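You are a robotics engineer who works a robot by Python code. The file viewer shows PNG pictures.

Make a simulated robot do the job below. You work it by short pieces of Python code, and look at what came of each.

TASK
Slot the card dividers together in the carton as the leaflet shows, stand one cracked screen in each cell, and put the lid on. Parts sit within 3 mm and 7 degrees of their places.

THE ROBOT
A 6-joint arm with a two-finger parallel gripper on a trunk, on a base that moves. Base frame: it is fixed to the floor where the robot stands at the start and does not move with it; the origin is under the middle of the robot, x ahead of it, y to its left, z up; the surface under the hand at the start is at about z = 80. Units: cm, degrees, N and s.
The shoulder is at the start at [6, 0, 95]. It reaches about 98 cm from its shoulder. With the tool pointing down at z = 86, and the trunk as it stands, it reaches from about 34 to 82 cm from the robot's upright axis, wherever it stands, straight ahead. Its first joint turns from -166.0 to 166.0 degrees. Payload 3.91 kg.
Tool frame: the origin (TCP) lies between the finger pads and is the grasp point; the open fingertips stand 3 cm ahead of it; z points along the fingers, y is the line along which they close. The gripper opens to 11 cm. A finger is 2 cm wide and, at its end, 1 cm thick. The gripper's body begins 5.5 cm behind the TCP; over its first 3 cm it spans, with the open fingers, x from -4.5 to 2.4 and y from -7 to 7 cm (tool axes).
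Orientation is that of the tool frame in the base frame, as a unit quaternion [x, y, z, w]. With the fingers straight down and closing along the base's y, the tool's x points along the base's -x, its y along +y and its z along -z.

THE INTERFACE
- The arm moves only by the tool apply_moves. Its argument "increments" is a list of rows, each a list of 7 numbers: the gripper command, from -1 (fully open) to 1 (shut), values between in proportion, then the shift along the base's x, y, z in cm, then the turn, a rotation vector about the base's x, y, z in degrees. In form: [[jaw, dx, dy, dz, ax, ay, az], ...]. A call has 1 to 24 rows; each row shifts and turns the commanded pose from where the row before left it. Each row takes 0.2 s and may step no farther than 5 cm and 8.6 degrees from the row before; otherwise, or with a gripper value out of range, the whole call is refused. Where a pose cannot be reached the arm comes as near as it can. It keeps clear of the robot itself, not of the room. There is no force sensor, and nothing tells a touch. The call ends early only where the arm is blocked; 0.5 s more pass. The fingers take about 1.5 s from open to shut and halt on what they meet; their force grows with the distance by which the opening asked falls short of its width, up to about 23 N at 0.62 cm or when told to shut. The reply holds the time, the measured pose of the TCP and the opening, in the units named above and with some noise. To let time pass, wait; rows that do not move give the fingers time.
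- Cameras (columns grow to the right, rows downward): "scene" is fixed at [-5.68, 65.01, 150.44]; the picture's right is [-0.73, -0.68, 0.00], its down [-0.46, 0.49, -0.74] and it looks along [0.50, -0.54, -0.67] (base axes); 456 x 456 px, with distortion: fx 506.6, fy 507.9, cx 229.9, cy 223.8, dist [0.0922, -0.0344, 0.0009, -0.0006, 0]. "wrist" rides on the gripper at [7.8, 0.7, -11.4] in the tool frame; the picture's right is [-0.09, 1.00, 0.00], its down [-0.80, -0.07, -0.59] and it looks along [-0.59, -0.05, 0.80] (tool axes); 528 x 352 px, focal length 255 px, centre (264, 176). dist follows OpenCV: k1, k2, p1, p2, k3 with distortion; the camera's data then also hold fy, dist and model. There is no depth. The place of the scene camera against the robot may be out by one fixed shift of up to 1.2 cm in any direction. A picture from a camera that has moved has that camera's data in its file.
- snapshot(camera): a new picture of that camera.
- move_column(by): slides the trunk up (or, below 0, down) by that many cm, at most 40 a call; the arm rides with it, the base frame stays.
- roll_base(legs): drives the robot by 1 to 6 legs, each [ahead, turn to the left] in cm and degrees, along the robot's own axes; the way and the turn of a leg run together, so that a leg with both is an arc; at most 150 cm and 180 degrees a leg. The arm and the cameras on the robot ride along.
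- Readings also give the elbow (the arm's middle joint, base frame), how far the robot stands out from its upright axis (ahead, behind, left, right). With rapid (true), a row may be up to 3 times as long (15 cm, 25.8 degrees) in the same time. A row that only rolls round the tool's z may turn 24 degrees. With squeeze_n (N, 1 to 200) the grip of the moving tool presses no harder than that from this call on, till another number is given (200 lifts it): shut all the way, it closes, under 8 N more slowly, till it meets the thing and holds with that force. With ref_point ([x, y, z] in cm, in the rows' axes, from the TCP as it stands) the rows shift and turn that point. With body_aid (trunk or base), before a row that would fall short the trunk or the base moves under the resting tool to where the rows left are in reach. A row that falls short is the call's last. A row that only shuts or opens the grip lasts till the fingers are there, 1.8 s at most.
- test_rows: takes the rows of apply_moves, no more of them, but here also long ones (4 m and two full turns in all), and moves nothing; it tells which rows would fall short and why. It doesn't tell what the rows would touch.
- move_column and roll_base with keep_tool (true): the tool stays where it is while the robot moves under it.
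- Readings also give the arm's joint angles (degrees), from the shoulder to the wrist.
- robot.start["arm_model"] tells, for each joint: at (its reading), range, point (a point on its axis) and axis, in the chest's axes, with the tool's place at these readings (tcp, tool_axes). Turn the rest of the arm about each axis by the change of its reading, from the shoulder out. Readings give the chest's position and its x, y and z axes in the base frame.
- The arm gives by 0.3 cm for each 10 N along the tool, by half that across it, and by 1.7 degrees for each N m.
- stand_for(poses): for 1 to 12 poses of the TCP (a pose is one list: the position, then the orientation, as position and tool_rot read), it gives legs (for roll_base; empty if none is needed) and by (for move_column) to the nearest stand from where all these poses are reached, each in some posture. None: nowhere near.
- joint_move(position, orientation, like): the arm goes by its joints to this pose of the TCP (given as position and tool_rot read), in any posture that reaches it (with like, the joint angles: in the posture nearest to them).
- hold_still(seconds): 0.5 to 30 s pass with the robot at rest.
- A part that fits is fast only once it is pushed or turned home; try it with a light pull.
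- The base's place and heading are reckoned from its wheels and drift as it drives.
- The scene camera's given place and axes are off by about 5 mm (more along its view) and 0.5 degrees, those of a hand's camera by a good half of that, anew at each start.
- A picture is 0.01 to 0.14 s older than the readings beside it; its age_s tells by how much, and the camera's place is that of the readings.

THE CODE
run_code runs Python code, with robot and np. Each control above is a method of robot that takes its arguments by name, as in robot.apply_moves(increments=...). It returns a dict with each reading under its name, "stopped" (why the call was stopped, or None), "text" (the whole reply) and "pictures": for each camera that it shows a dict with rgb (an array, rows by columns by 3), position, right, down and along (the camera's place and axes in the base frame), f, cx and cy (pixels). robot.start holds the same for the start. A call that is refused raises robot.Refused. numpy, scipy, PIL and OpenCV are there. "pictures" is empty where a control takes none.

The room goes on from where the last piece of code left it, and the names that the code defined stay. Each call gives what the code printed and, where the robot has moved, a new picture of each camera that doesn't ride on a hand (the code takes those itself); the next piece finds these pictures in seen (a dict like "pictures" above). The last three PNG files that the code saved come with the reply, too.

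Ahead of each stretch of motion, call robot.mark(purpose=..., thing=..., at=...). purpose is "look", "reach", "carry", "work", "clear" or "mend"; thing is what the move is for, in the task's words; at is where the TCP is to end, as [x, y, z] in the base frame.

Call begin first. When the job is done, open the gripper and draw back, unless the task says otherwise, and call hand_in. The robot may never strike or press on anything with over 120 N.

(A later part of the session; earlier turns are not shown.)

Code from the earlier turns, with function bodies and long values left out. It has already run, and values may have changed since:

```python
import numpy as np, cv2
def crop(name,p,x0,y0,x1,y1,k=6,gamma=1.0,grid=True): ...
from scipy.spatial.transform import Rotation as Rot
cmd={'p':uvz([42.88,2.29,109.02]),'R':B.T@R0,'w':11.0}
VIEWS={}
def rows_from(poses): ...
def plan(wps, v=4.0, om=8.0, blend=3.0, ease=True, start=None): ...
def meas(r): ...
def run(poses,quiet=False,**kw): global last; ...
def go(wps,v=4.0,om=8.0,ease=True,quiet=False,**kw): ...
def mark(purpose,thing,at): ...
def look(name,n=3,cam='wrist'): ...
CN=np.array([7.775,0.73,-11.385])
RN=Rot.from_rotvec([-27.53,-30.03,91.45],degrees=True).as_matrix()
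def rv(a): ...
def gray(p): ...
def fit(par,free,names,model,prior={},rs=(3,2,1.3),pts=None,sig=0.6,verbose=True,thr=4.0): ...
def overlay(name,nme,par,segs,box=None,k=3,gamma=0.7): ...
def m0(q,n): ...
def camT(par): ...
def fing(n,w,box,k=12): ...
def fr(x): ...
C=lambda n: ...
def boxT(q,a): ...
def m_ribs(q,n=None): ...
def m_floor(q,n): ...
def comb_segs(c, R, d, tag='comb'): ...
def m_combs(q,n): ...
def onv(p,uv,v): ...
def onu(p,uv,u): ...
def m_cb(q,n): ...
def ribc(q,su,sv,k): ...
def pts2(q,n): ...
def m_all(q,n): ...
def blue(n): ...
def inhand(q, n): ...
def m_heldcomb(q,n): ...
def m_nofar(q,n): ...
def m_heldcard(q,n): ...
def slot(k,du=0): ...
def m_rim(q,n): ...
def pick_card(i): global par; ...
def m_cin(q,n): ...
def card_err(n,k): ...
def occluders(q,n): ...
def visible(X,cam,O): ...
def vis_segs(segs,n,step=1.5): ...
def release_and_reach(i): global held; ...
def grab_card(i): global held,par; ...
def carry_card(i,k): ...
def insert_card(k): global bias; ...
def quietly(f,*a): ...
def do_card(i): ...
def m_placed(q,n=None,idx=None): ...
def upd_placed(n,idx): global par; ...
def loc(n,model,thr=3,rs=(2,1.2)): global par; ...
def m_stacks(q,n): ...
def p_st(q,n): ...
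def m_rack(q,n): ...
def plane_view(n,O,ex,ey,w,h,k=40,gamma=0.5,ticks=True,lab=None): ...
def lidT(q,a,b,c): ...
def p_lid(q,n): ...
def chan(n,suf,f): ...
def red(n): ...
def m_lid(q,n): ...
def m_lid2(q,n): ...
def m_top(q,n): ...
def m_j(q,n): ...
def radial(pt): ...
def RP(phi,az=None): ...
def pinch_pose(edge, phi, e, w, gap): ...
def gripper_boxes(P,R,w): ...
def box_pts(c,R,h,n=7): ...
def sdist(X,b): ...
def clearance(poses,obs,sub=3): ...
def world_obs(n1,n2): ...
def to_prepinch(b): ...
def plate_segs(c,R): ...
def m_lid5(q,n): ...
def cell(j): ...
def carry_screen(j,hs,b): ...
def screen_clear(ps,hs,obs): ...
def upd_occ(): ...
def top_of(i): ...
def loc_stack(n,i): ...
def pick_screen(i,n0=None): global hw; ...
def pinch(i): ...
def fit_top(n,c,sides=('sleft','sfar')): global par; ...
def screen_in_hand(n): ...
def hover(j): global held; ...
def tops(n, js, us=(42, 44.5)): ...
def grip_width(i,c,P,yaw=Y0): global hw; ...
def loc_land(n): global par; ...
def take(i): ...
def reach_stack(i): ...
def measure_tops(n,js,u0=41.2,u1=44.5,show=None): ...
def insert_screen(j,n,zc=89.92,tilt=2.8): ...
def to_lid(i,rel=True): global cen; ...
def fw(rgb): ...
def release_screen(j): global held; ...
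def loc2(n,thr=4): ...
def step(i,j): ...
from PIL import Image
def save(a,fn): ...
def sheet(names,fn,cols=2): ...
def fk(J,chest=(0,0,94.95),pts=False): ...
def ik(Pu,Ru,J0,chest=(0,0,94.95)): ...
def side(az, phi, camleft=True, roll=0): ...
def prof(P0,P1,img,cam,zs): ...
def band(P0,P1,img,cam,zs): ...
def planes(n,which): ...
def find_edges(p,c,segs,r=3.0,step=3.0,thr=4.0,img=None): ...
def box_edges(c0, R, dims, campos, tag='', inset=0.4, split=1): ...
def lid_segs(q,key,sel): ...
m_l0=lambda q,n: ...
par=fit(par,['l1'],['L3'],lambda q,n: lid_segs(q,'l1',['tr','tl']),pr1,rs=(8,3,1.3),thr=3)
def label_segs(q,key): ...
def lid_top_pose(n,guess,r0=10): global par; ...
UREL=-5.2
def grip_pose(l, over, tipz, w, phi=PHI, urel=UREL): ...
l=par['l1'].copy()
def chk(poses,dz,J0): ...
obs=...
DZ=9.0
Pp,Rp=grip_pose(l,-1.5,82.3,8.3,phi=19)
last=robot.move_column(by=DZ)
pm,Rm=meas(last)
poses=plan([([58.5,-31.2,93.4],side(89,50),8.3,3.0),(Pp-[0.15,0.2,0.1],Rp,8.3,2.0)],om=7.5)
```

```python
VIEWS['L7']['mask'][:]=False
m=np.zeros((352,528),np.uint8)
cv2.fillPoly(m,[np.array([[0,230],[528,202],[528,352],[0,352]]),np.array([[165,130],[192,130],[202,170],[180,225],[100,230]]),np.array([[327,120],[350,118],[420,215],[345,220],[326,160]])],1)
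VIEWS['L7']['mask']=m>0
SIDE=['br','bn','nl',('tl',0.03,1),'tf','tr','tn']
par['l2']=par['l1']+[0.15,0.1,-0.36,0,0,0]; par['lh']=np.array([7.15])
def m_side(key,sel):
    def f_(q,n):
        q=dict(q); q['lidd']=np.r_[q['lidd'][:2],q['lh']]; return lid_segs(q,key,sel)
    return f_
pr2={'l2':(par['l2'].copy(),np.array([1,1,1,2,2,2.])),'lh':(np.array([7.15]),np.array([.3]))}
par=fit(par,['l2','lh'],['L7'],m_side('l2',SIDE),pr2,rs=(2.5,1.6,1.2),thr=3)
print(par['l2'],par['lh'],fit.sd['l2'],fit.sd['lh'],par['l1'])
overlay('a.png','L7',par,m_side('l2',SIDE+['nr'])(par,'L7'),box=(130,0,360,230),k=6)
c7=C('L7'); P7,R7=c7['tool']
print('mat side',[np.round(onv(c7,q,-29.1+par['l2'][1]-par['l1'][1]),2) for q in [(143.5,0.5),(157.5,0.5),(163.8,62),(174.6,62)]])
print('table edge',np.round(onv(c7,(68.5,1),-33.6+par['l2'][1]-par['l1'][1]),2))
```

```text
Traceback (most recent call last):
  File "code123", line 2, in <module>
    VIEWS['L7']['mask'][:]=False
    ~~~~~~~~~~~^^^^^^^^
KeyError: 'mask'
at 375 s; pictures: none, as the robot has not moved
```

```python
def setmask(n,polys=None):
    gray(VIEWS[n]); m=np.zeros((352,528),np.uint8)
    polys=polys or [[[0,230],[528,202],[528,352],[0,352]],[[165,130],[192,130],[202,170],[180,225],[100,230]],[[327,120],[350,118],[420,215],[345,220],[326,160]]]
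    for p_ in polys: cv2.fillPoly(m,[np.array(p_,np.int32)],1)
    VIEWS[n]['mask']=m>0
setmask('L7')
SIDE=['br','bn','nl',('tl',0.03,1),'tf','tr','tn']
par['l2']=par['l1']+[0.15,0.1,-0.36,0,0,0]; par['lh']=np.array([7.15])
def m_side(key,sel):
    def f_(q,n):
        q=dict(q); q['lidd']=np.r_[q['lidd'][:2],q['lh']]; return lid_segs(q,key,sel)
    return f_
pr2={'l2':(par['l2'].copy(),np.array([1,1,1,2,2,2.])),'lh':(np.array([7.15]),np.array([.3]))}
par=fit(par,['l2','lh'],['L7'],m_side('l2',SIDE),pr2,rs=(2.5,1.6,1.2),thr=3)
print(par['l2'],par['lh'],fit.sd['l2'],fit.sd['lh'],par['l1'])
overlay('a.png','L7',par,m_side('l2',SIDE+['nr'])(par,'L7'),box=(130,0,360,230),k=6)
c7=C('L7'); P7,R7=c7['tool']
print('mat side',[np.round(onv(c7,q,-29.1+par['l2'][1]-par['l1'][1]),2) for q in [(143.5,0.5),(157.5,0.5),(163.8,62),(174.6,62)]])
print('table edge',np.round(onv(c7,(68.5,1),-33.6+par['l2'][1]-par['l1'][1]),2))
```

```text
{'L7': (191, 0.16)}
[ 62.128 -21.533  88.355   0.326  -0.182  -0.856] [7.328] [0.029 0.122 0.02  0.073 0.056 0.077] [0.074] [ 61.98  -21.426  88.6     0.      0.     -0.577]
mat side [array([ 48.83, -29.21,  79.94]), array([ 48.9 , -29.21,  80.85]), array([ 52.02, -29.21,  80.03]), array([ 52.04, -29.21,  80.83])]
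table edge [ 48.53 -33.71  79.94]
at 375 s; pictures: a.png
```

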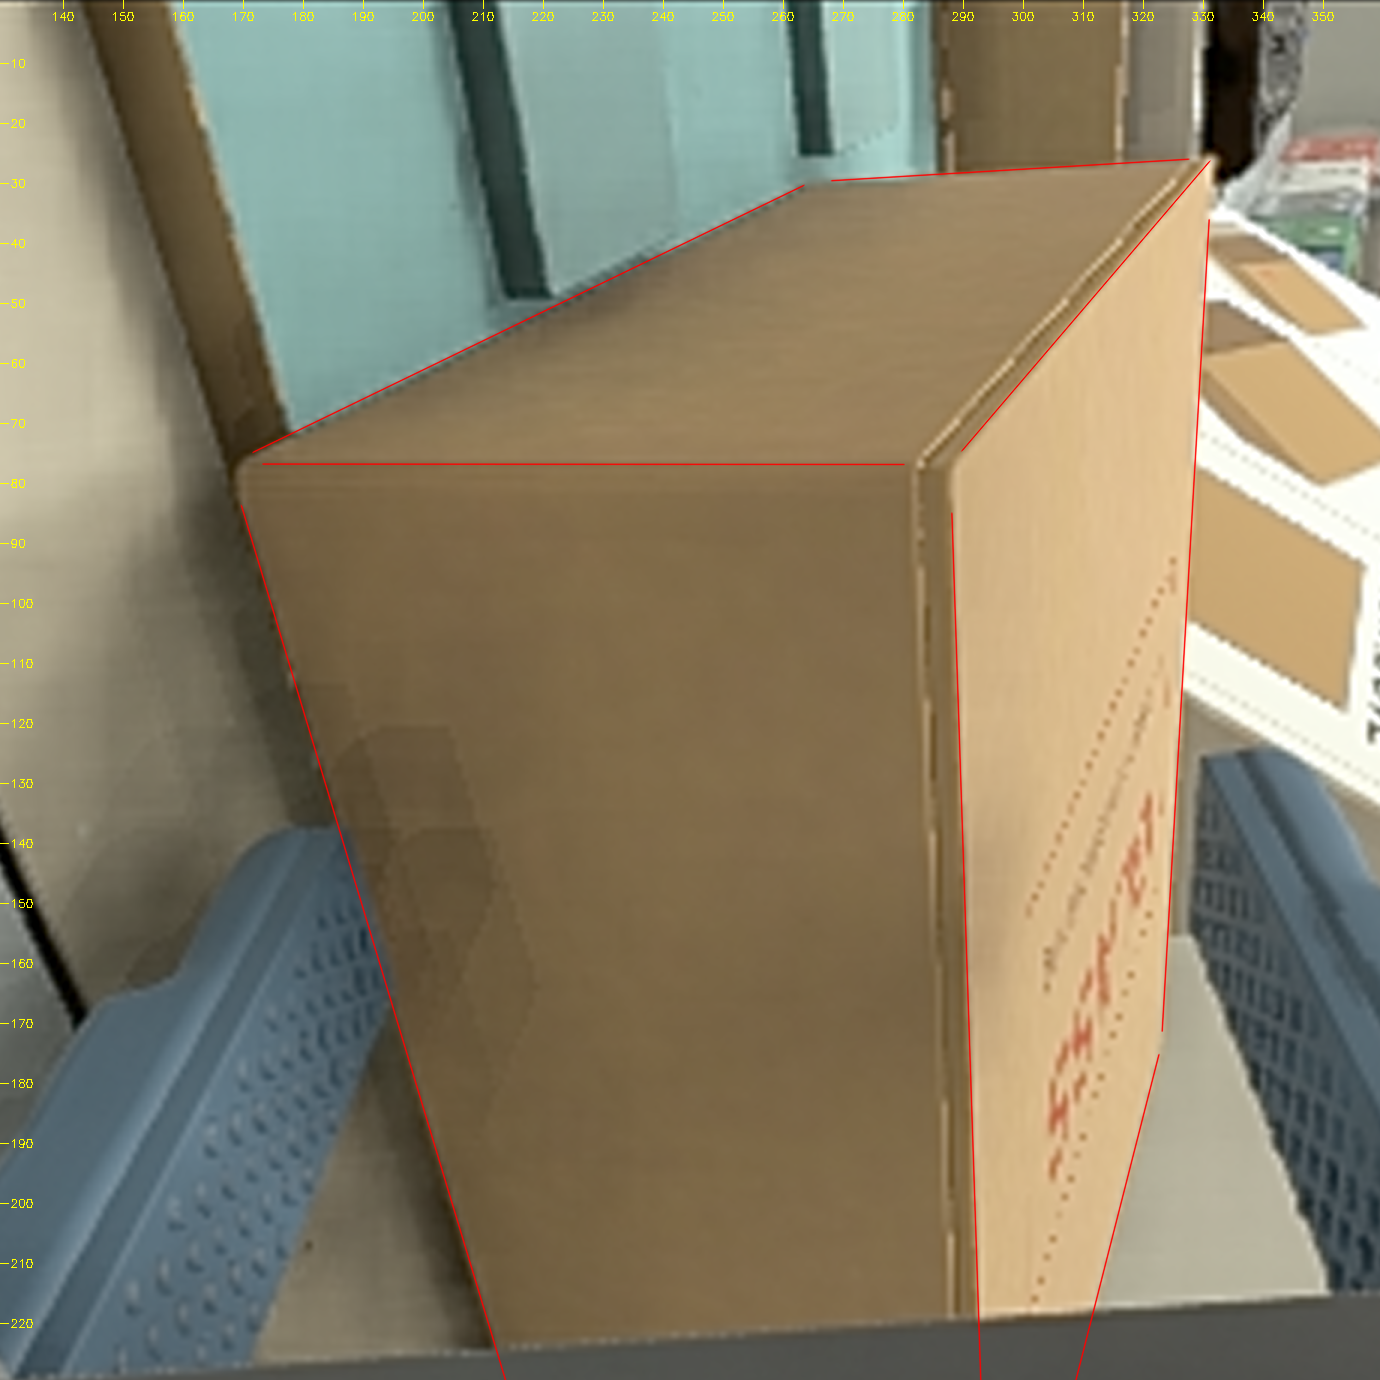

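```python
def ctool(n):
    c_=dict(C(n)); P,R=c_['tool']; c_['position']=R.T@(c_['position']-P)
    for k in('right','down','along'): c_[k]=R.T@c_[k]
    return c_
for n,w in (('L7',8.3),('L0',8.0)):
    c_=ctool(n)
    if n=='L7': pts=[(-1,(186.8,137.6)),(-1,(195.0,166)),(1,(330,125.6)),(1,(328.3,155.3))]
    else: pts=[(-1,(189.3,137.8)),(-1,(197.2,163.5)),(1,(327,126)),(1,(325.5,155.3))]
    print(n,[np.round(onv(c_,(q[0]-0.5,q[1]-0.5),s*w/2),2) for s,q in pts])
for n,g in [('L1',par['l0']),('L2',par['l0']),('L3',[69.02,-18.32,88.6,0,0,-.3]),('L4',[67.64,-19.14,88.6,0,0,-.1]),('L5',par['l1']),('L6',par['l1'])]:
    q=dict(par); q['lx']=np.array(g,float)
    q=fit(q,['lx'],[n],lambda q,_: lid_segs(q,'lx',['tr','tl']),{'lx':(q['lx'].copy(),np.array([.001,1,1,.1,.1,1.]))},rs=(3,1.3),thr=3,verbose=False)
    print(n,np.round(q['lx'],3),round(C(n)['tool'][0][2]-q['lx'][2],3))
a=crop(None,VIEWS['L7'],315,115,365,170,14,0.6); b=crop(None,VIEWS['L0'],160,125,210,180,14,0.6); Image.fromarray(np.hstack([a,b])).save('a.png')
```

```text
L7 [array([ 1.18, -4.15,  2.31]), array([-0.8 , -4.15,  2.26]), array([1.17, 4.15, 2.37]), array([-0.75,  4.15,  2.27])]
L0 [array([ 1.16, -4.  ,  2.29]), array([-0.68, -4.  ,  2.35]), array([1.12, 4.  , 2.45]), array([-0.79,  4.  ,  2.36])]
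L1 [ 69.25  -17.787  88.609  -0.003  -0.039  -0.231] 3.381
L2 [ 69.25  -17.852  88.623  -0.003  -0.007  -0.113] 2.731
L3 [ 69.02  -18.336  88.634   0.      0.03   -0.532] 2.728
L4 [ 67.64  -19.164  88.651   0.      0.083  -0.497] 2.626
L5 [ 61.98  -21.448  88.642  -0.     -0.021  -0.815] 2.734
L6 [ 61.98  -21.364  88.717  -0.     -0.022  -0.65 ] 11.095
at 375 s; pictures: a.png
```

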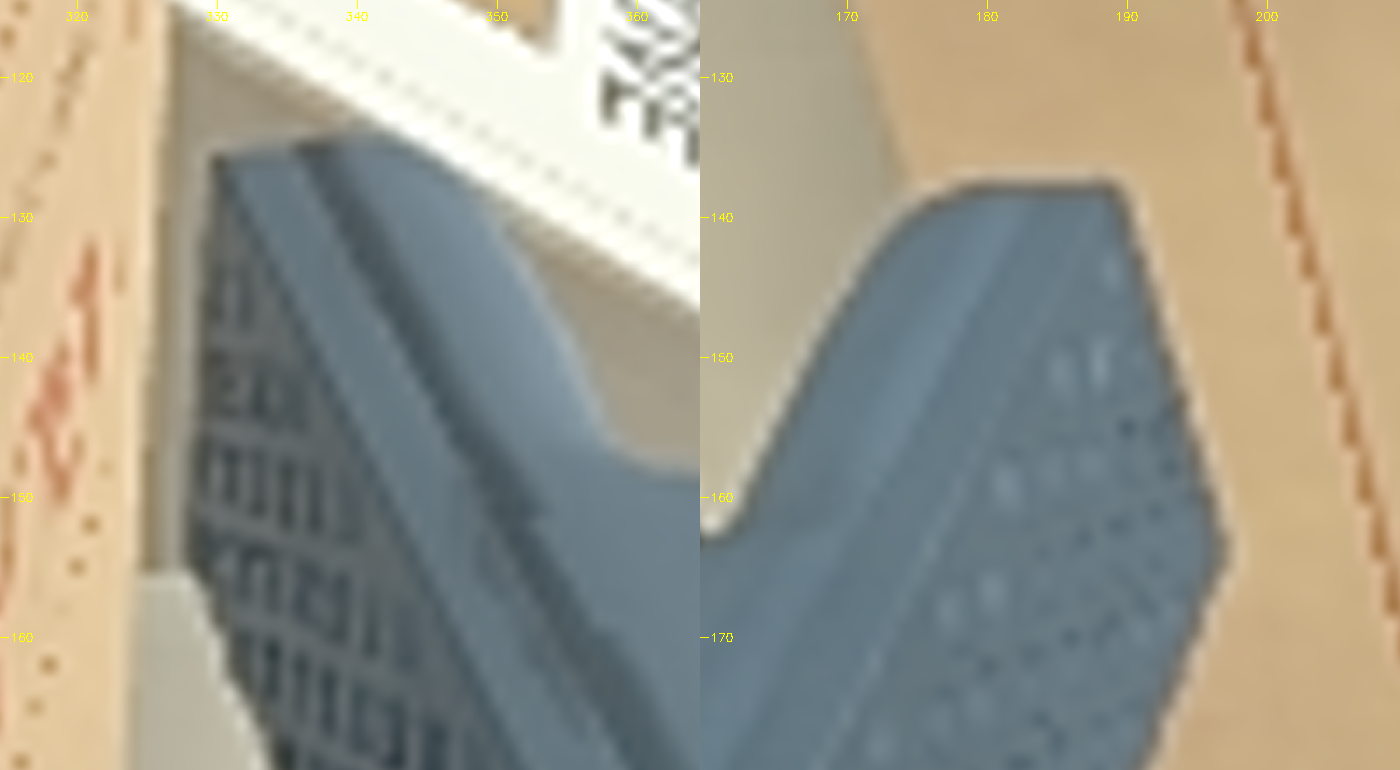

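```python
TT=2.75
def fit_lid(n,guess,key='l2',freeh=False,sel=None,rs=(3,1.6,1.2),verbose=True):
    global par
    par[key]=np.array(guess,float); pr={key:(par[key].copy(),np.array([1,1,1,2,2,2.])),'lh':(np.array([7.25]),np.array([.3]))}
    par=fit(par,[key]+(['lh'] if freeh else []),[n],m_side(key,sel or SIDE),pr,rs=rs,thr=3,verbose=verbose); return par[key].copy()
def rel(n,key='l2',w=None):
    P,R=C(n)['tool']; l=par[key]; Rl=rv(l[3:]); w=VIEWS[n]['width'] if w is None else w
    lo=Rl.T@(P+R@[0,-w/2,TT]-l[:3])+[0,par['lidd'][1]/2,par['lh'][0]]; up=Rl.T@(P+R@[0,w/2,TT]-l[:3])+[0,par['lidd'][1]/2,0]
    Q=Rl.T@R; phi=np.degrees(np.arcsin(-Q[2,2])); yaw=np.degrees(np.arctan2(-Q[0,2],Q[1,2])); tilt=Rot.from_matrix(Q@side(90,phi).T).as_rotvec(degrees=True)
    print(n,'lower tip (along, in, above rim)',np.round(lo,3),'upper',np.round(up,3),'phi',round(phi,2),'misalign',np.round(tilt,2),'w',w)
    return lo,up,Q
def to_rel(n,lo,phi,w,key='l2'):
    # commanded pose that puts the lower tip at lo (lid frame), by the offset seen in view n
    P,R=C(n)['tool']; cm=VIEWS[n]['cmd']; l=par[key]; Rl=rv(l[3:])
    Rt=Rl@side(90,phi); Pt=l[:3]+Rl@(np.array(lo)-[0,par['lidd'][1]/2,par['lh'][0]])-Rt@[0,-w/2,TT]
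    return cm['p']+(Pt-P),Rt@R.T@cm['R'],w
par['lh']=np.array([7.3]); fit_lid('L7',par['l2']); rel('L7',w=8.3)
tp=to_rel('L7',[UREL,0.12,0.6],20,8.3); tq=to_rel('L7',[UREL,-0.4,0.7],20,8.3); print(tp[0],cmd['p'])
mark('reach','lid',tp[0])
go([tq+(0.8,),tp+(0.25,)])
look('L8',5); look('L8s',5,'scene'); setmask('L8')
l7=par['l2'].copy(); l8=fit_lid('L8',l7,freeh=True); print(l7,l8,par['lh']); rel('L8',w=8.3)
par['lh']=np.array([7.3]); l8=fit_lid('L8',l7); print(l8); rel('L8',w=8.3)
overlay('a.png','L8',par,m_side('l2',SIDE+['nr'])(par,'L8'),box=(110,0,380,230),k=5)
d=np.abs(VIEWS['L8s']['rgb']-VIEWS['L7s']['rgb'])[80:190,165:297]; save(cv2.resize(d*8,None,fx=6,fy=6,interpolation=cv2.INTER_NEAREST),'b.png')
```

```text
{'L7': (191, 0.16)}
L7 lower tip (along, in, above rim) [-5.373 -1.417  1.421] upper [-5.354  1.272  1.973] phi 18.91 misalign [-0.    0.15  0.01] w 8.3
[ 56.7  -31.75  86.24] [ 56.511 -33.381  87.029]
t 376.2 at [ 56.86  -31.394  86.4  ] err [0.16  0.356 0.16 ] rot err [ 0.38   0.128 -0.131] w 8.33 J [33.3, 71.9, 0.0, 55.5, 45.9, 108.1, -52.8]
{'L8': (164, 0.11)}
[ 62.117 -21.579  88.362   0.305  -0.173  -0.875] [ 62.258 -21.189  88.299  -0.035  -0.144  -1.157] [7.336]
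L8 lower tip (along, in, above rim) [-5.239 -0.106  0.637] upper [-5.238  2.691  1.115] phi 19.7 misalign [-0.    0.11  0.28] w 8.3
{'L8': (163, 0.12)}
[ 62.244 -21.242  88.306  -0.059  -0.132  -1.178]
L8 lower tip (along, in, above rim) [-5.222 -0.053  0.589] upper [-5.224  2.742  1.104] phi 19.68 misalign [-0.    0.1   0.31] w 8.3
at 376 s; pictures: scene, a.png, b.png
```

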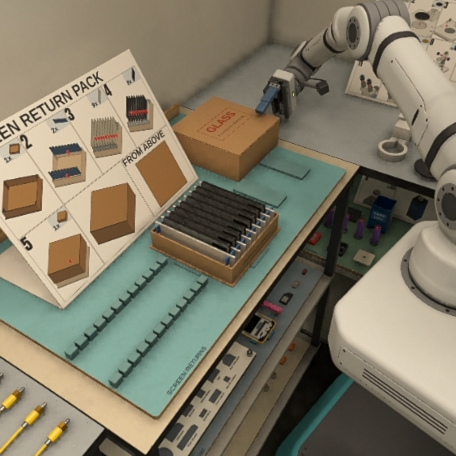

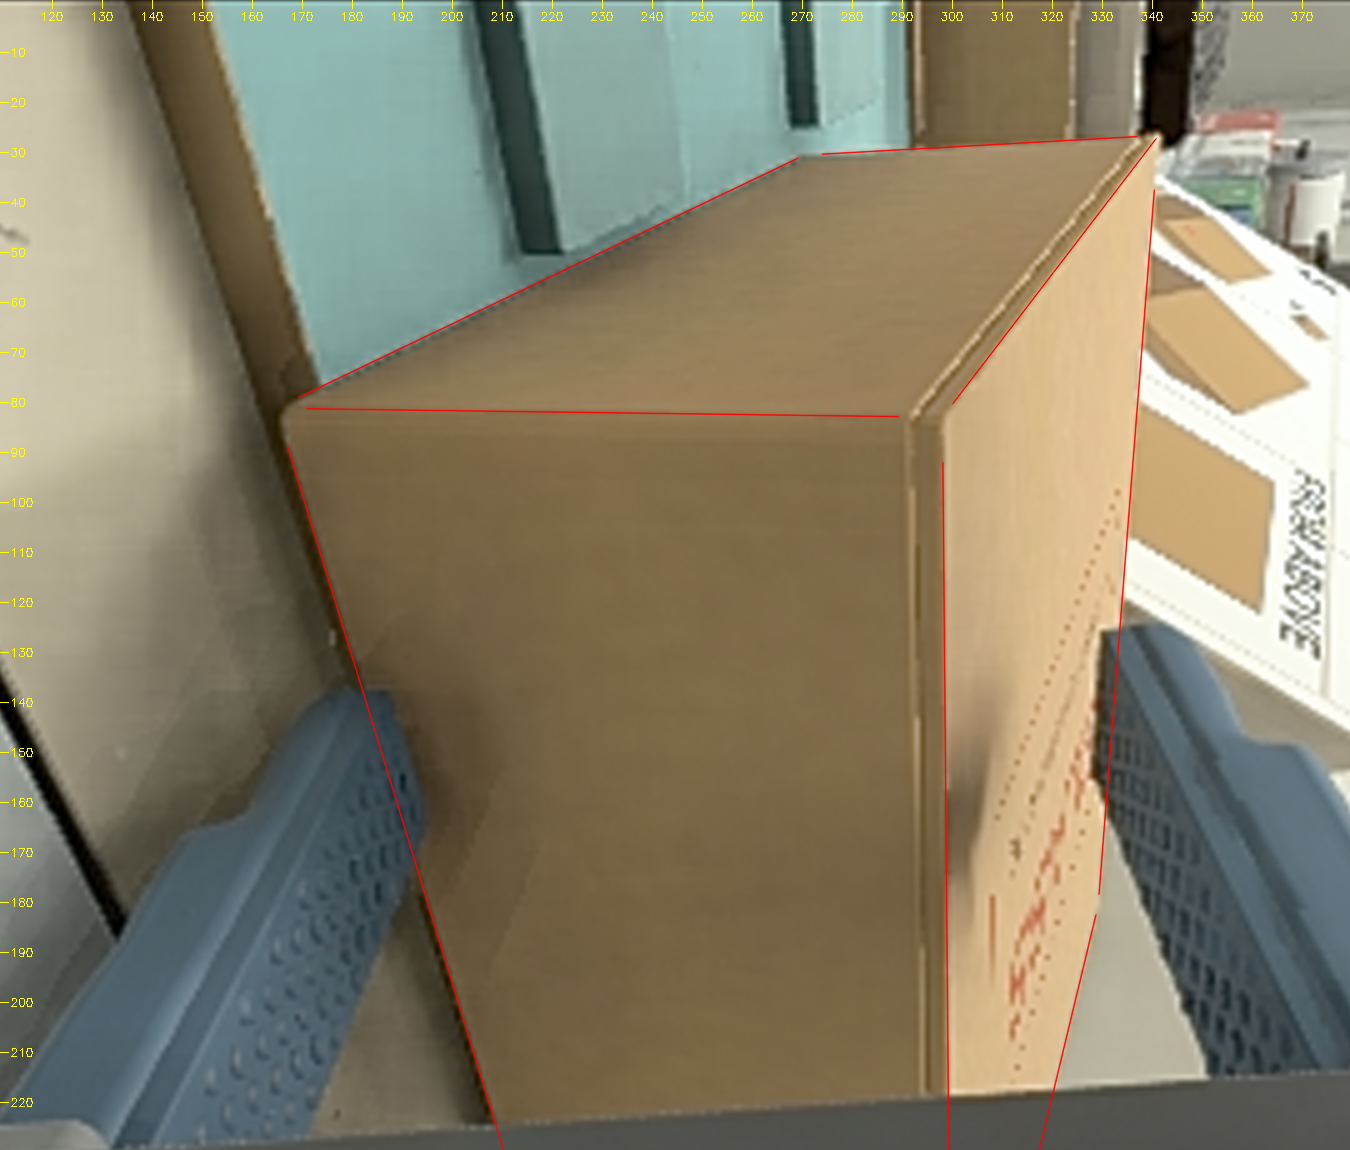

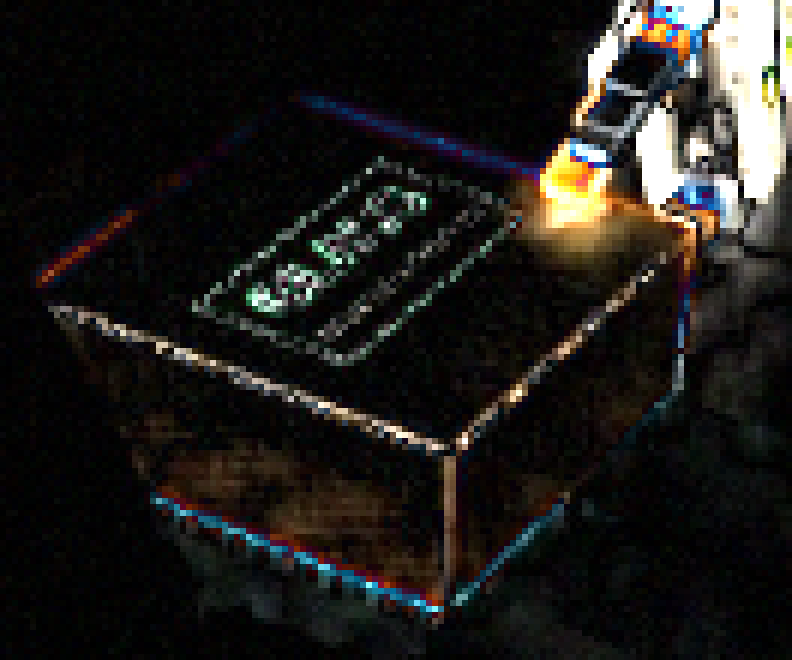

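```python
par['lh']=np.array([7.28]); fit_lid('L8',l8); rel('L8',w=8.3)
tp=to_rel('L8',[UREL,-0.06,-0.2],20,8.3); print(tp[0]-cmd['p'])
go([tp+(0.3,)])
look('L9',5); look('L9s',5,'scene'); setmask('L9')
l9=fit_lid('L9',par['l2']); print(l9); rel('L9',w=8.3)
for n in('L8','L9'): print(C(n)['tool'][0]-VIEWS[n]['cmd']['p'],Rot.from_matrix(C(n)['tool'][1]@VIEWS[n]['cmd']['R'].T).as_rotvec(degrees=True))
overlay('a.png','L9',par,m_side('l2',SIDE+['nr'])(par,'L9'),box=(110,0,380,230),k=5)
```

```text
{'L8': (163, 0.12)}
L8 lower tip (along, in, above rim) [-5.213 -0.022  0.562] upper [-5.216  2.77   1.098] phi 19.66 misalign [-0.    0.09  0.32] w 8.3
[-0.    -0.01  -0.755]
t 377.3 at [ 56.854 -31.474  85.85 ] err [0.155 0.286 0.365] rot err [ 0.359 -0.165  0.176] w 8.24 J [33.3, 72.5, 0.0, 55.0, 45.7, 107.6, -53.2]
{'L9': (162, 0.13)}
[ 62.188 -21.3    88.293  -0.081  -0.175  -1.168]
L9 lower tip (along, in, above rim) [-5.148 -0.069 -0.025] upper [-5.189  2.775  0.493] phi 20.04 misalign [ 0.   -0.16  0.38] w 8.3
[0.131 0.34  0.187] [ 0.361  0.101 -0.286]
[0.135 0.303 0.343] [ 0.308 -0.106  0.121]
at 377 s; pictures: scene, a.png
```

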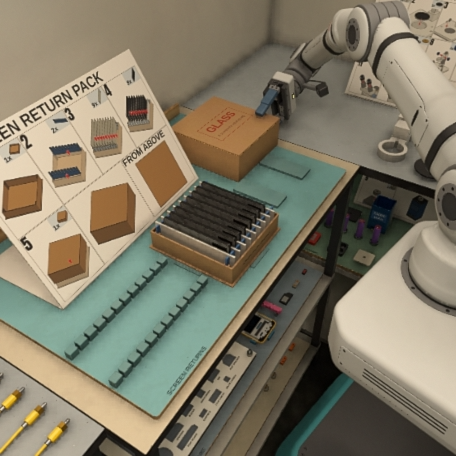

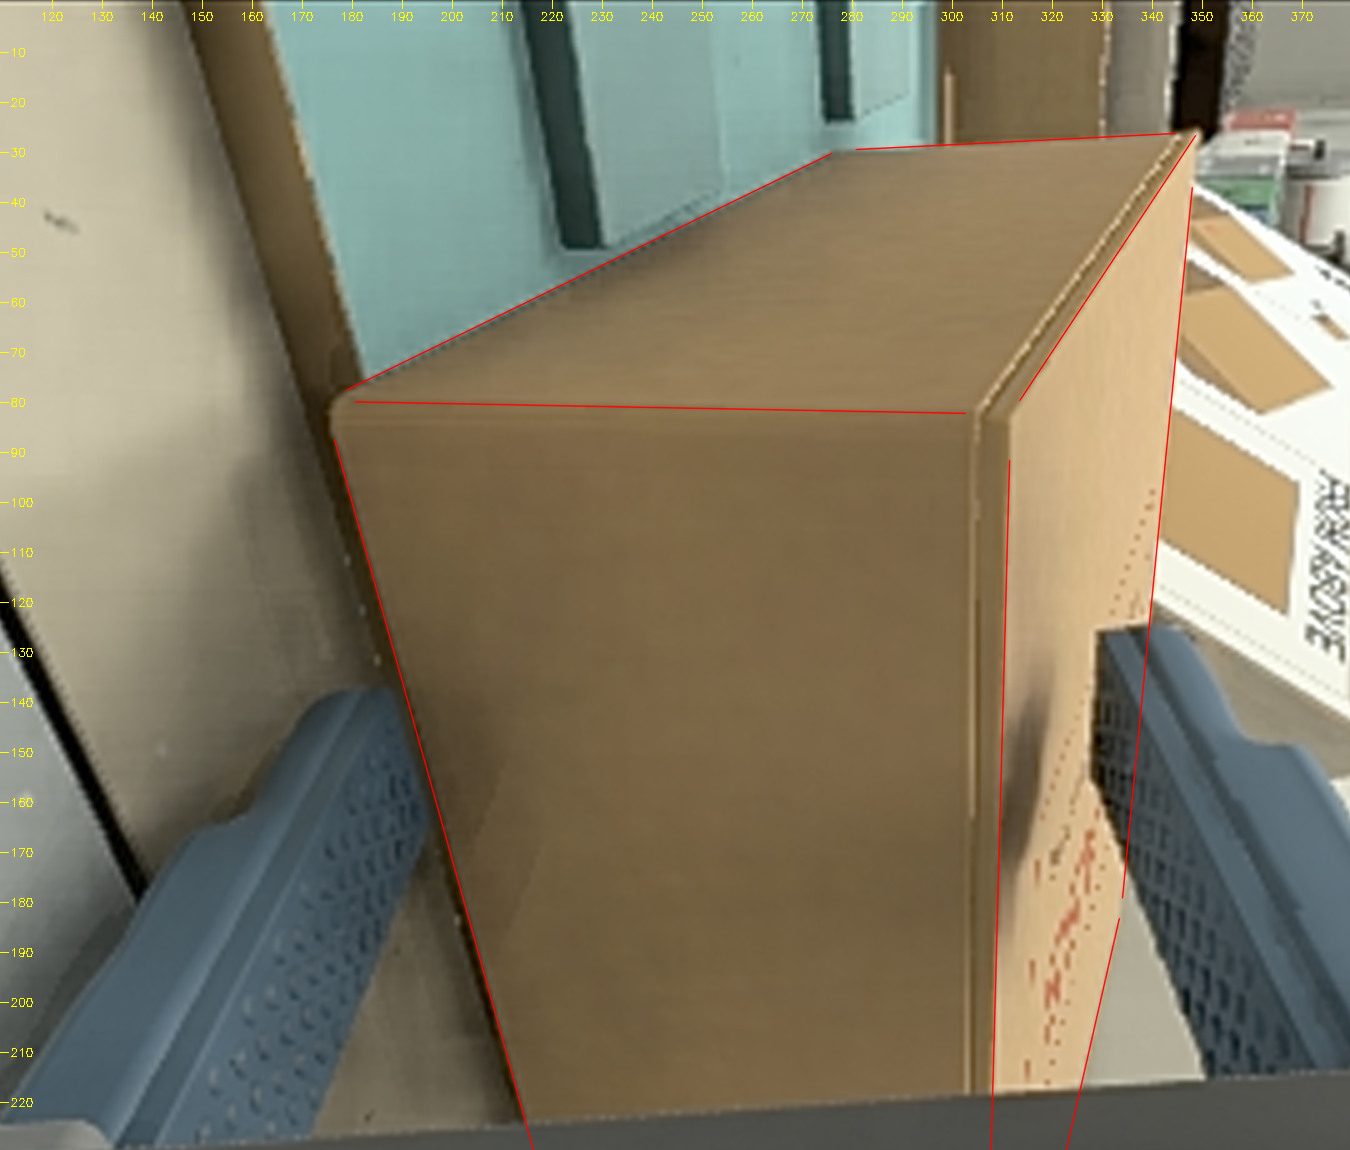

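```python
p0=cmd['p'].copy()
go([(p0+[0.01,0.45,0.0],cmd['R'],8.3,0.15)])
look('L10',5); look('L10s',5,'scene'); setmask('L10')
l10=fit_lid('L10',par['l2']); print(l10); rel('L10',w=8.25)
for n in('L9','L10'): print(C(n)['tool'][0]-VIEWS[n]['cmd']['p'],Rot.from_matrix(C(n)['tool'][1]@VIEWS[n]['cmd']['R'].T).as_rotvec(degrees=True))
overlay('a.png','L10',par,m_side('l2',SIDE+['nr'])(par,'L10'),box=(110,0,380,230),k=5)
d=np.abs(VIEWS['L10s']['rgb']-VIEWS['L9s']['rgb'])[80:190,165:297]; save(cv2.resize(d*8,None,fx=6,fy=6,interpolation=cv2.INTER_NEAREST),'b.png')
```

```text
t 378.4 at [ 56.838 -31.4    85.92 ] err [ 0.129 -0.09   0.435] rot err [-0.22  -0.199  0.108] w 8.26 J [33.2, 71.9, 0.0, 56.1, 45.4, 106.9, -53.7]
{'L10': (159, 0.12)}
[ 62.209 -21.341  88.356  -0.168  -0.127  -1.283]
L10 lower tip (along, in, above rim) [-5.181  0.007 -0.011] upper [-5.248  2.887  0.44 ] phi 20.43 misalign [ 0.   -0.34  0.42] w 8.25
[0.135 0.303 0.343] [ 0.308 -0.106  0.121]
[ 0.077 -0.08   0.424] [-0.175 -0.235  0.043]
at 378 s; pictures: scene, a.png, b.png
```

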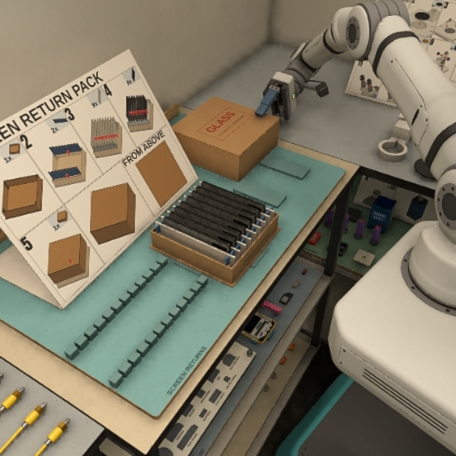

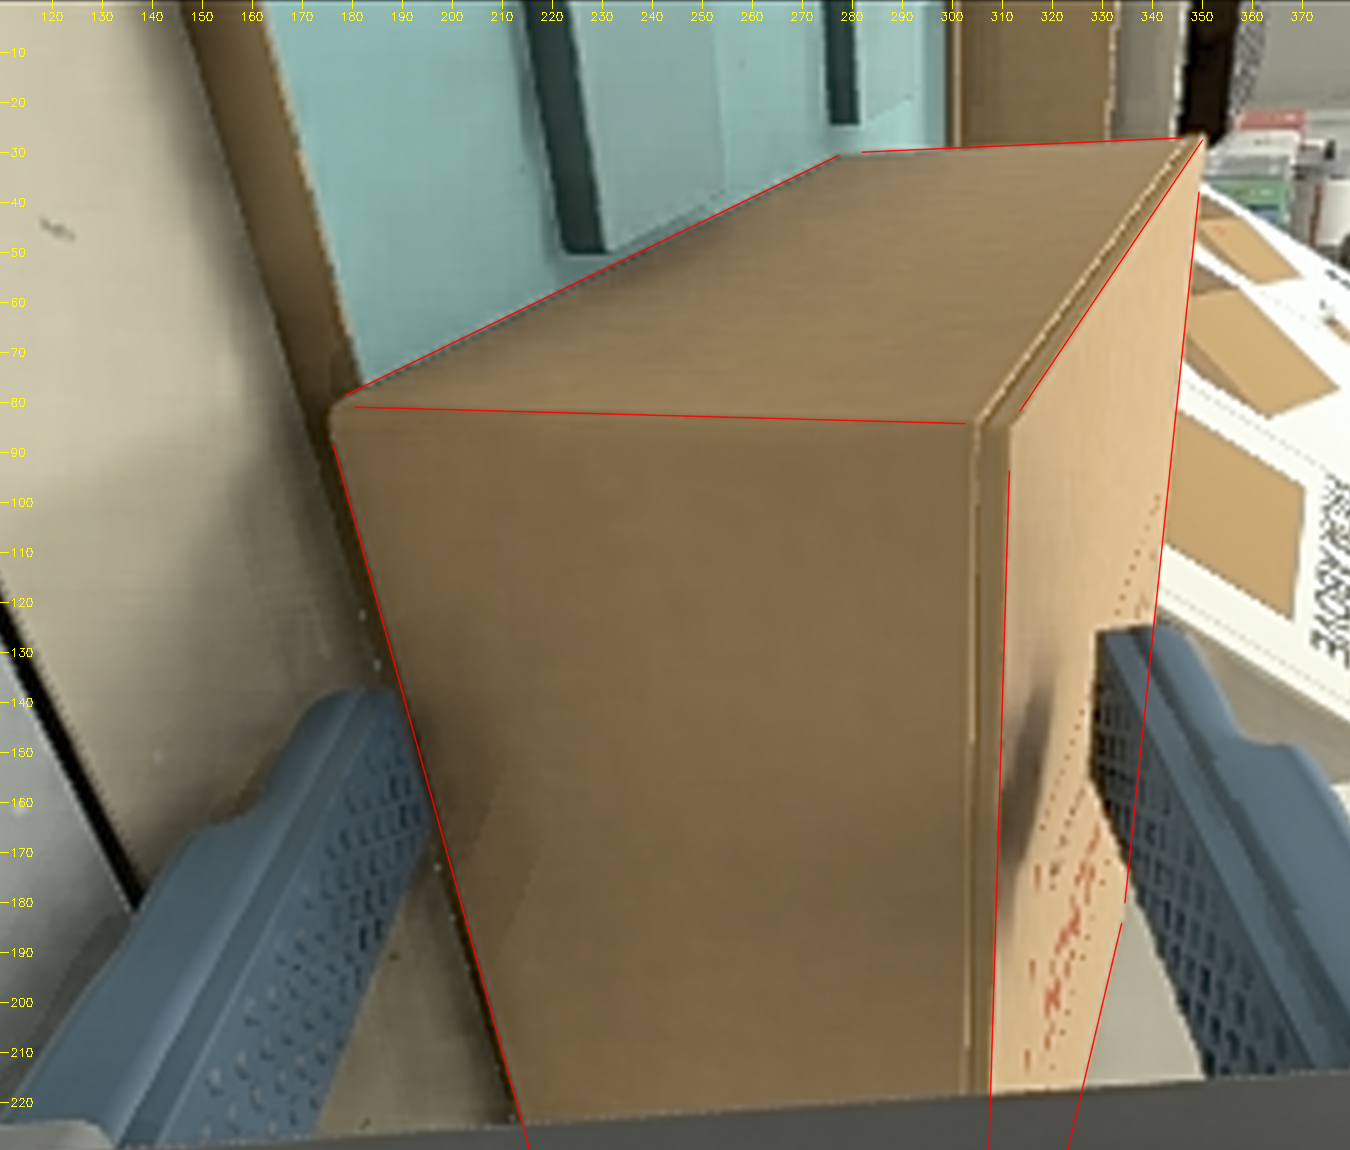

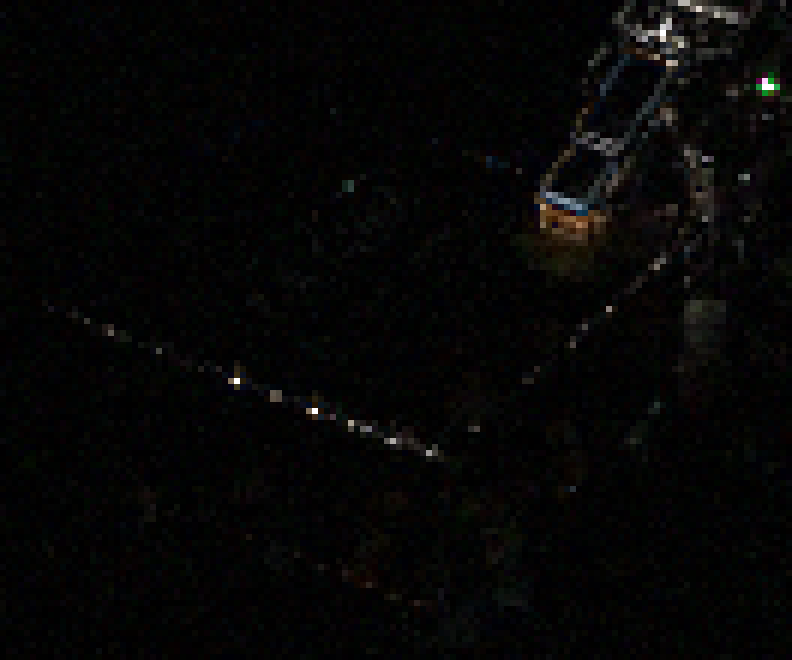

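```python
par['l2']=l8.copy(); fit_lid('L8',l8)
p0=cmd['p'].copy()
t1=to_rel('L8',[UREL,-0.45,0.15],21,8.45); t2=to_rel('L8',[UREL,-0.42,0.12],34,9.6)
mark('reach','lid',t2[0])
poses=plan([(p0+[0,-0.5,0.1],cmd['R'],8.3,0.5),t1+(0.5,),to_rel('L8',[UREL,-0.45,0.15],27.5,9.05)+(1.0,),t2+(1.0,)],om=4)
print(len(poses)); run(poses)
look('L11',5); look('L11s',5,'scene')
POLY96=[[[0,230],[528,202],[528,352],[0,352]],[[153,130],[181,130],[191,170],[168,225],[85,230]],[[337,118],[362,116],[435,215],[357,220],[336,160]]]
setmask('L11',POLY96)
l11=fit_lid('L11',par['l2'],rs=(5,2,1.2)); print(l11); rel('L11',w=9.6)
overlay('a.png','L11',par,m_side('l2',SIDE+['nr'])(par,'L11'),box=(110,0,430,230),k=4)
```

```text
{'L8': (163, 0.12)}
7
t 380.6 at [ 56.742 -30.332  86.6  ] err [0.02  0.218 0.12 ] rot err [ 0.169 -0.019 -0.313] w 9.62 J [31.2, 62.9, 0.0, 66.5, 38.7, 93.5, -54.6]
{'L11': (191, 0.14)}
[ 62.214 -21.29   88.387  -0.037  -0.197  -1.295]
L11 lower tip (along, in, above rim) [-5.239 -0.484  0.019] upper [-5.247  4.915  0.677] phi 34.22 misalign [-0.   -0.04  0.03] w 9.6
at 381 s; pictures: scene, a.png
```

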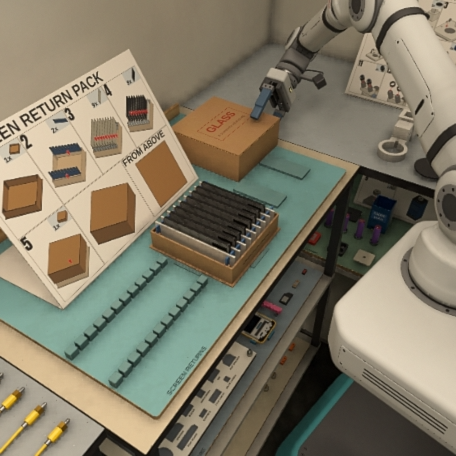

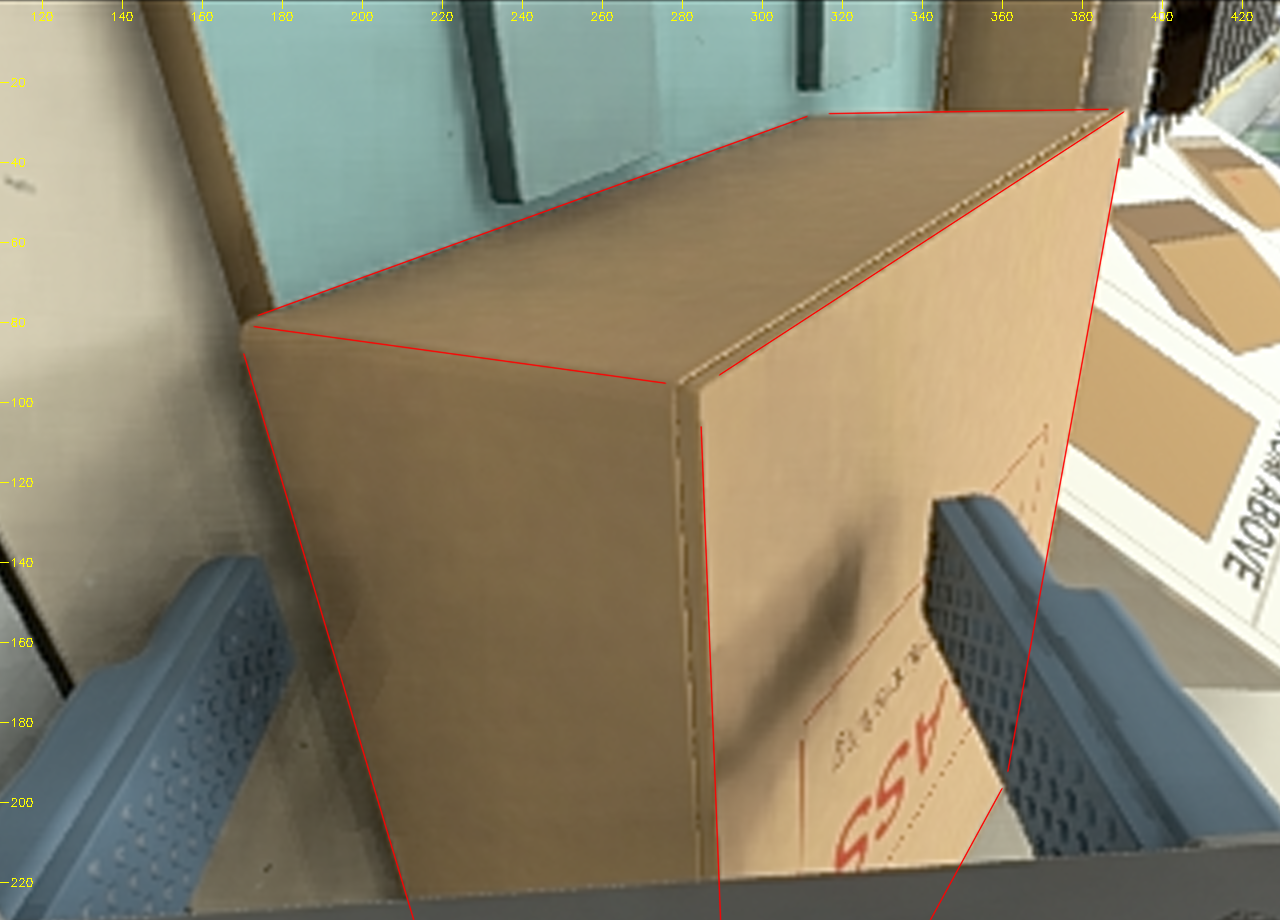

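```python
t1=to_rel('L11',[UREL,-0.35,-0.14],34,9.6); t2=to_rel('L11',[UREL,-0.08,-0.14],34,9.6)
go([t1+(0.15,),t2+(0.15,)])
look('L12',5); look('L12s',5,'scene'); setmask('L12',POLY96)
l12=fit_lid('L12',par['l2']); print(l12); rel('L12',w=9.6)
for n in('L11','L12'): print(C(n)['tool'][0]-VIEWS[n]['cmd']['p'],Rot.from_matrix(C(n)['tool'][1]@VIEWS[n]['cmd']['R'].T).as_rotvec(degrees=True))
overlay('a.png','L12',par,m_side('l2',SIDE+['nr'])(par,'L12'),box=(130,60,230,200),k=8,gamma=0.5)
```

```text
t 381.9 at [ 56.984 -29.982  86.48 ] err [0.209 0.187 0.158] rot err [ 0.387  0.213 -0.38 ] w 9.61 J [31.0, 63.1, 0.0, 66.6, 38.9, 93.6, -54.4]
{'L12': (180, 0.16)}
[ 62.311 -21.371  88.395  -0.024  -0.079  -1.332]
L12 lower tip (along, in, above rim) [-5.206 -0.07  -0.124] upper [-5.179  5.272  0.572] phi 33.82 misalign [-0.    0.2   0.02] w 9.6
[0.05  0.291 0.149] [ 0.173 -0.081 -0.38 ]
[0.151 0.205 0.183] [ 0.375  0.238 -0.401]
at 382 s; pictures: scene, a.png
```

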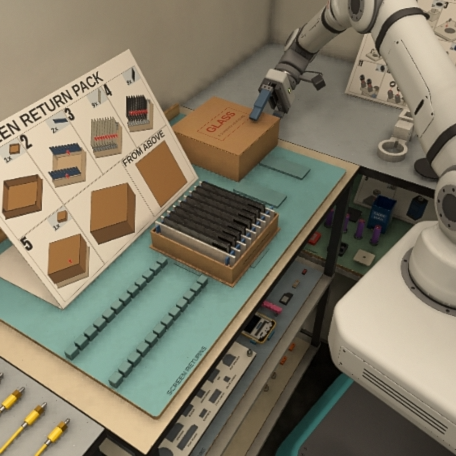

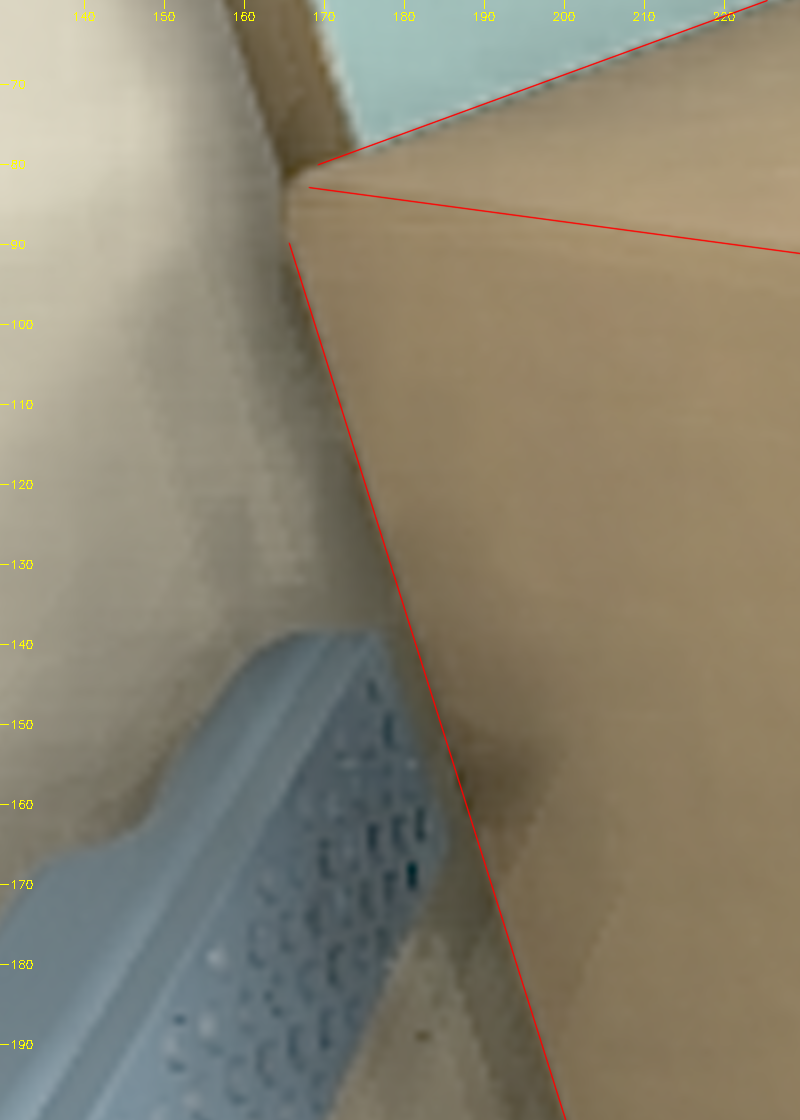

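```python
p0=cmd['p'].copy()
go([(p0+[0.01,0.44,-0.04],cmd['R'],9.6,0.12)])
look('L13',5); look('L13s',5,'scene'); setmask('L13',POLY96)
l13=fit_lid('L13',par['l2']); print(l13); rel('L13',w=9.6)
for n in('L12','L13'): print(C(n)['tool'][0]-VIEWS[n]['cmd']['p'],Rot.from_matrix(C(n)['tool'][1]@VIEWS[n]['cmd']['R'].T).as_rotvec(degrees=True))
overlay('a.png','L13',par,m_side('l2',SIDE+['nr'])(par,'L13'),box=(130,60,230,200),k=8,gamma=0.5)
d=np.abs(VIEWS['L13s']['rgb']-VIEWS['L12s']['rgb'])[80:190,165:297]; save(cv2.resize(d*8,None,fx=6,fy=6,interpolation=cv2.INTER_NEAREST),'b.png')
```

```text
t 383.0 at [ 56.884 -29.554  86.46 ] err [0.1   0.174 0.178] rot err [ 0.243  0.329 -0.331] w 9.62 J [30.7, 62.7, 0.0, 67.4, 39.1, 93.0, -54.4]
{'L13': (179, 0.16)}
[ 62.203 -21.292  88.395  -0.112  -0.146  -1.397]
L13 lower tip (along, in, above rim) [-5.132  0.202 -0.149] upper [-5.109  5.555  0.54 ] phi 33.89 misalign [-0.    0.25  0.12] w 9.6
[0.151 0.205 0.183] [ 0.375  0.238 -0.401]
[0.109 0.125 0.205] [ 0.208  0.217 -0.363]
at 383 s; pictures: scene, a.png, b.png
```

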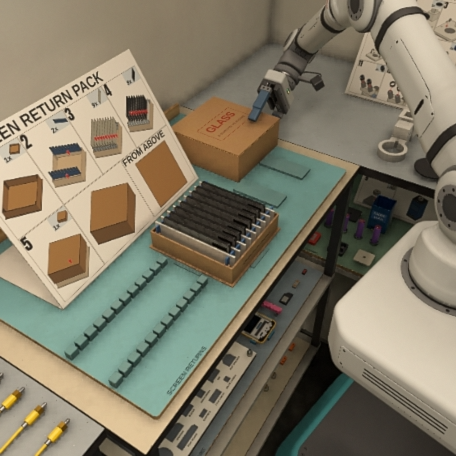

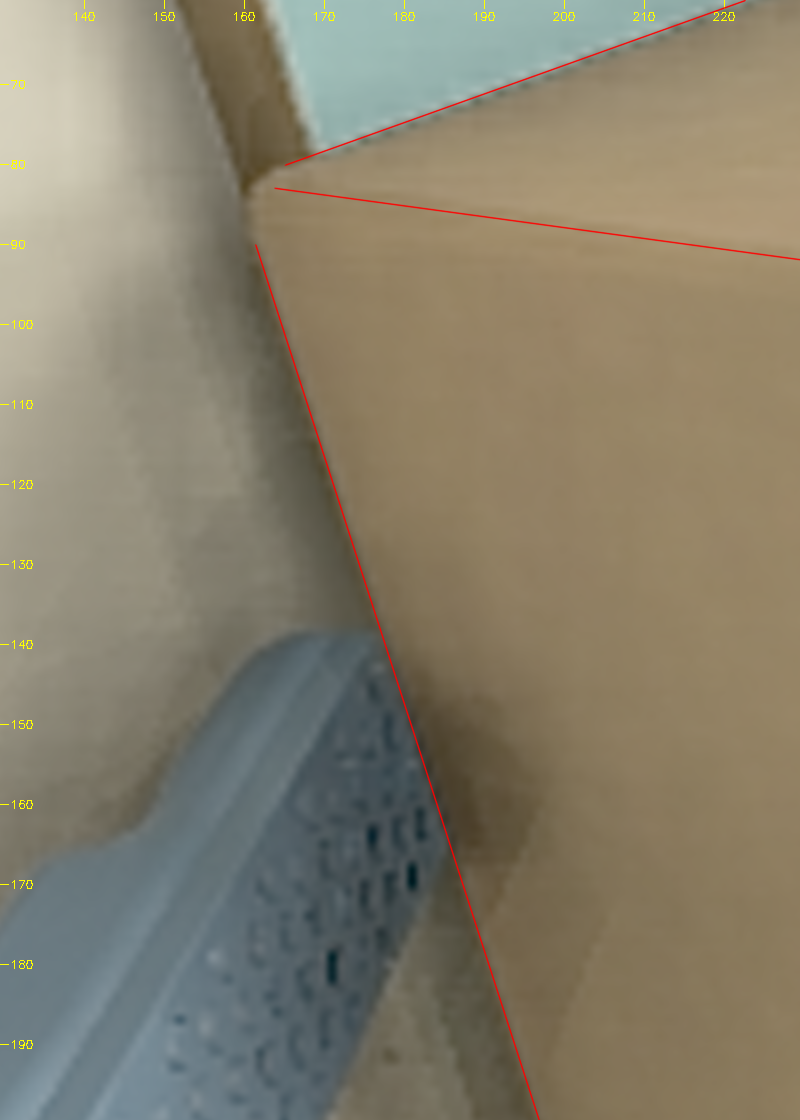

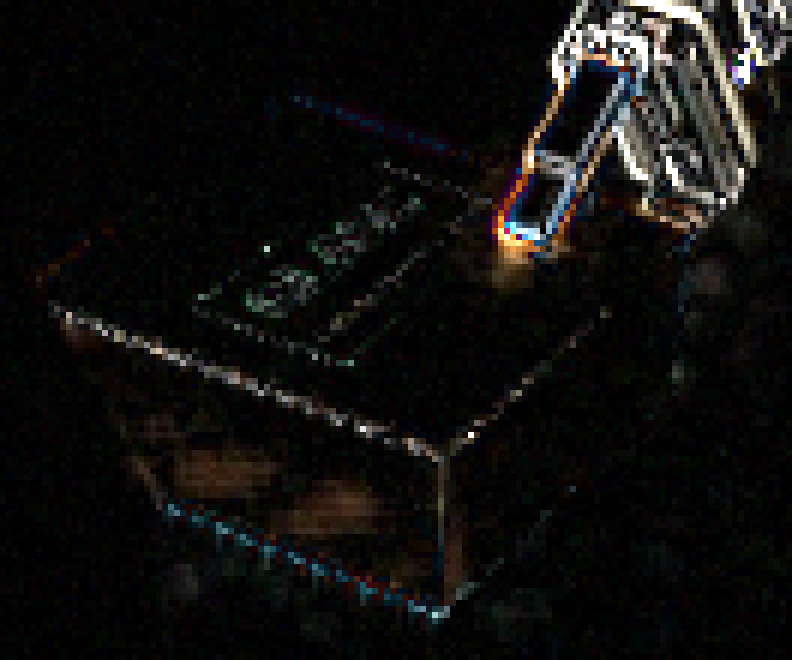

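```python
p0=cmd['p'].copy()
go([(p0+[0.0,0.05,-0.085],cmd['R'],9.6,0.08),(p0+[0.0,0.2,-0.085],cmd['R'],9.6,0.08)])
look('L14',5); look('L14s',5,'scene'); setmask('L14',POLY96)
l14=fit_lid('L14',par['l2']); print(l14); rel('L14',w=9.6)
for n in('L13','L14'): print(C(n)['tool'][0]-VIEWS[n]['cmd']['p'],Rot.from_matrix(C(n)['tool'][1]@VIEWS[n]['cmd']['R'].T).as_rotvec(degrees=True))
overlay('a.png','L14',par,m_side('l2',SIDE+['nr'])(par,'L14'),box=(130,60,230,200),k=8,gamma=0.5)
d=np.abs(VIEWS['L14s']['rgb']-VIEWS['L13s']['rgb'])[80:190,165:297]; save(cv2.resize(d*8,None,fx=6,fy=6,interpolation=cv2.INTER_NEAREST),'b.png')
```

```text
t 384.1 at [ 56.997 -29.189  86.49 ] err [0.212 0.339 0.293] rot err [ 0.115  0.085 -0.332] w 9.56 J [30.6, 62.6, 0.0, 67.7, 39.1, 92.7, -54.6]
{'L14': (179, 0.13)}
[ 62.18  -21.608  88.593  -0.127  -0.358  -1.393]
L14 lower tip (along, in, above rim) [-5.1    0.823 -0.28 ] upper [-5.063  6.193  0.398] phi 34.02 misalign [-0.    0.34  0.12] w 9.6
[0.109 0.125 0.205] [ 0.208  0.217 -0.363]
[0.152 0.239 0.338] [ 0.072  0.1   -0.364]
at 384 s; pictures: scene, a.png, b.png
```

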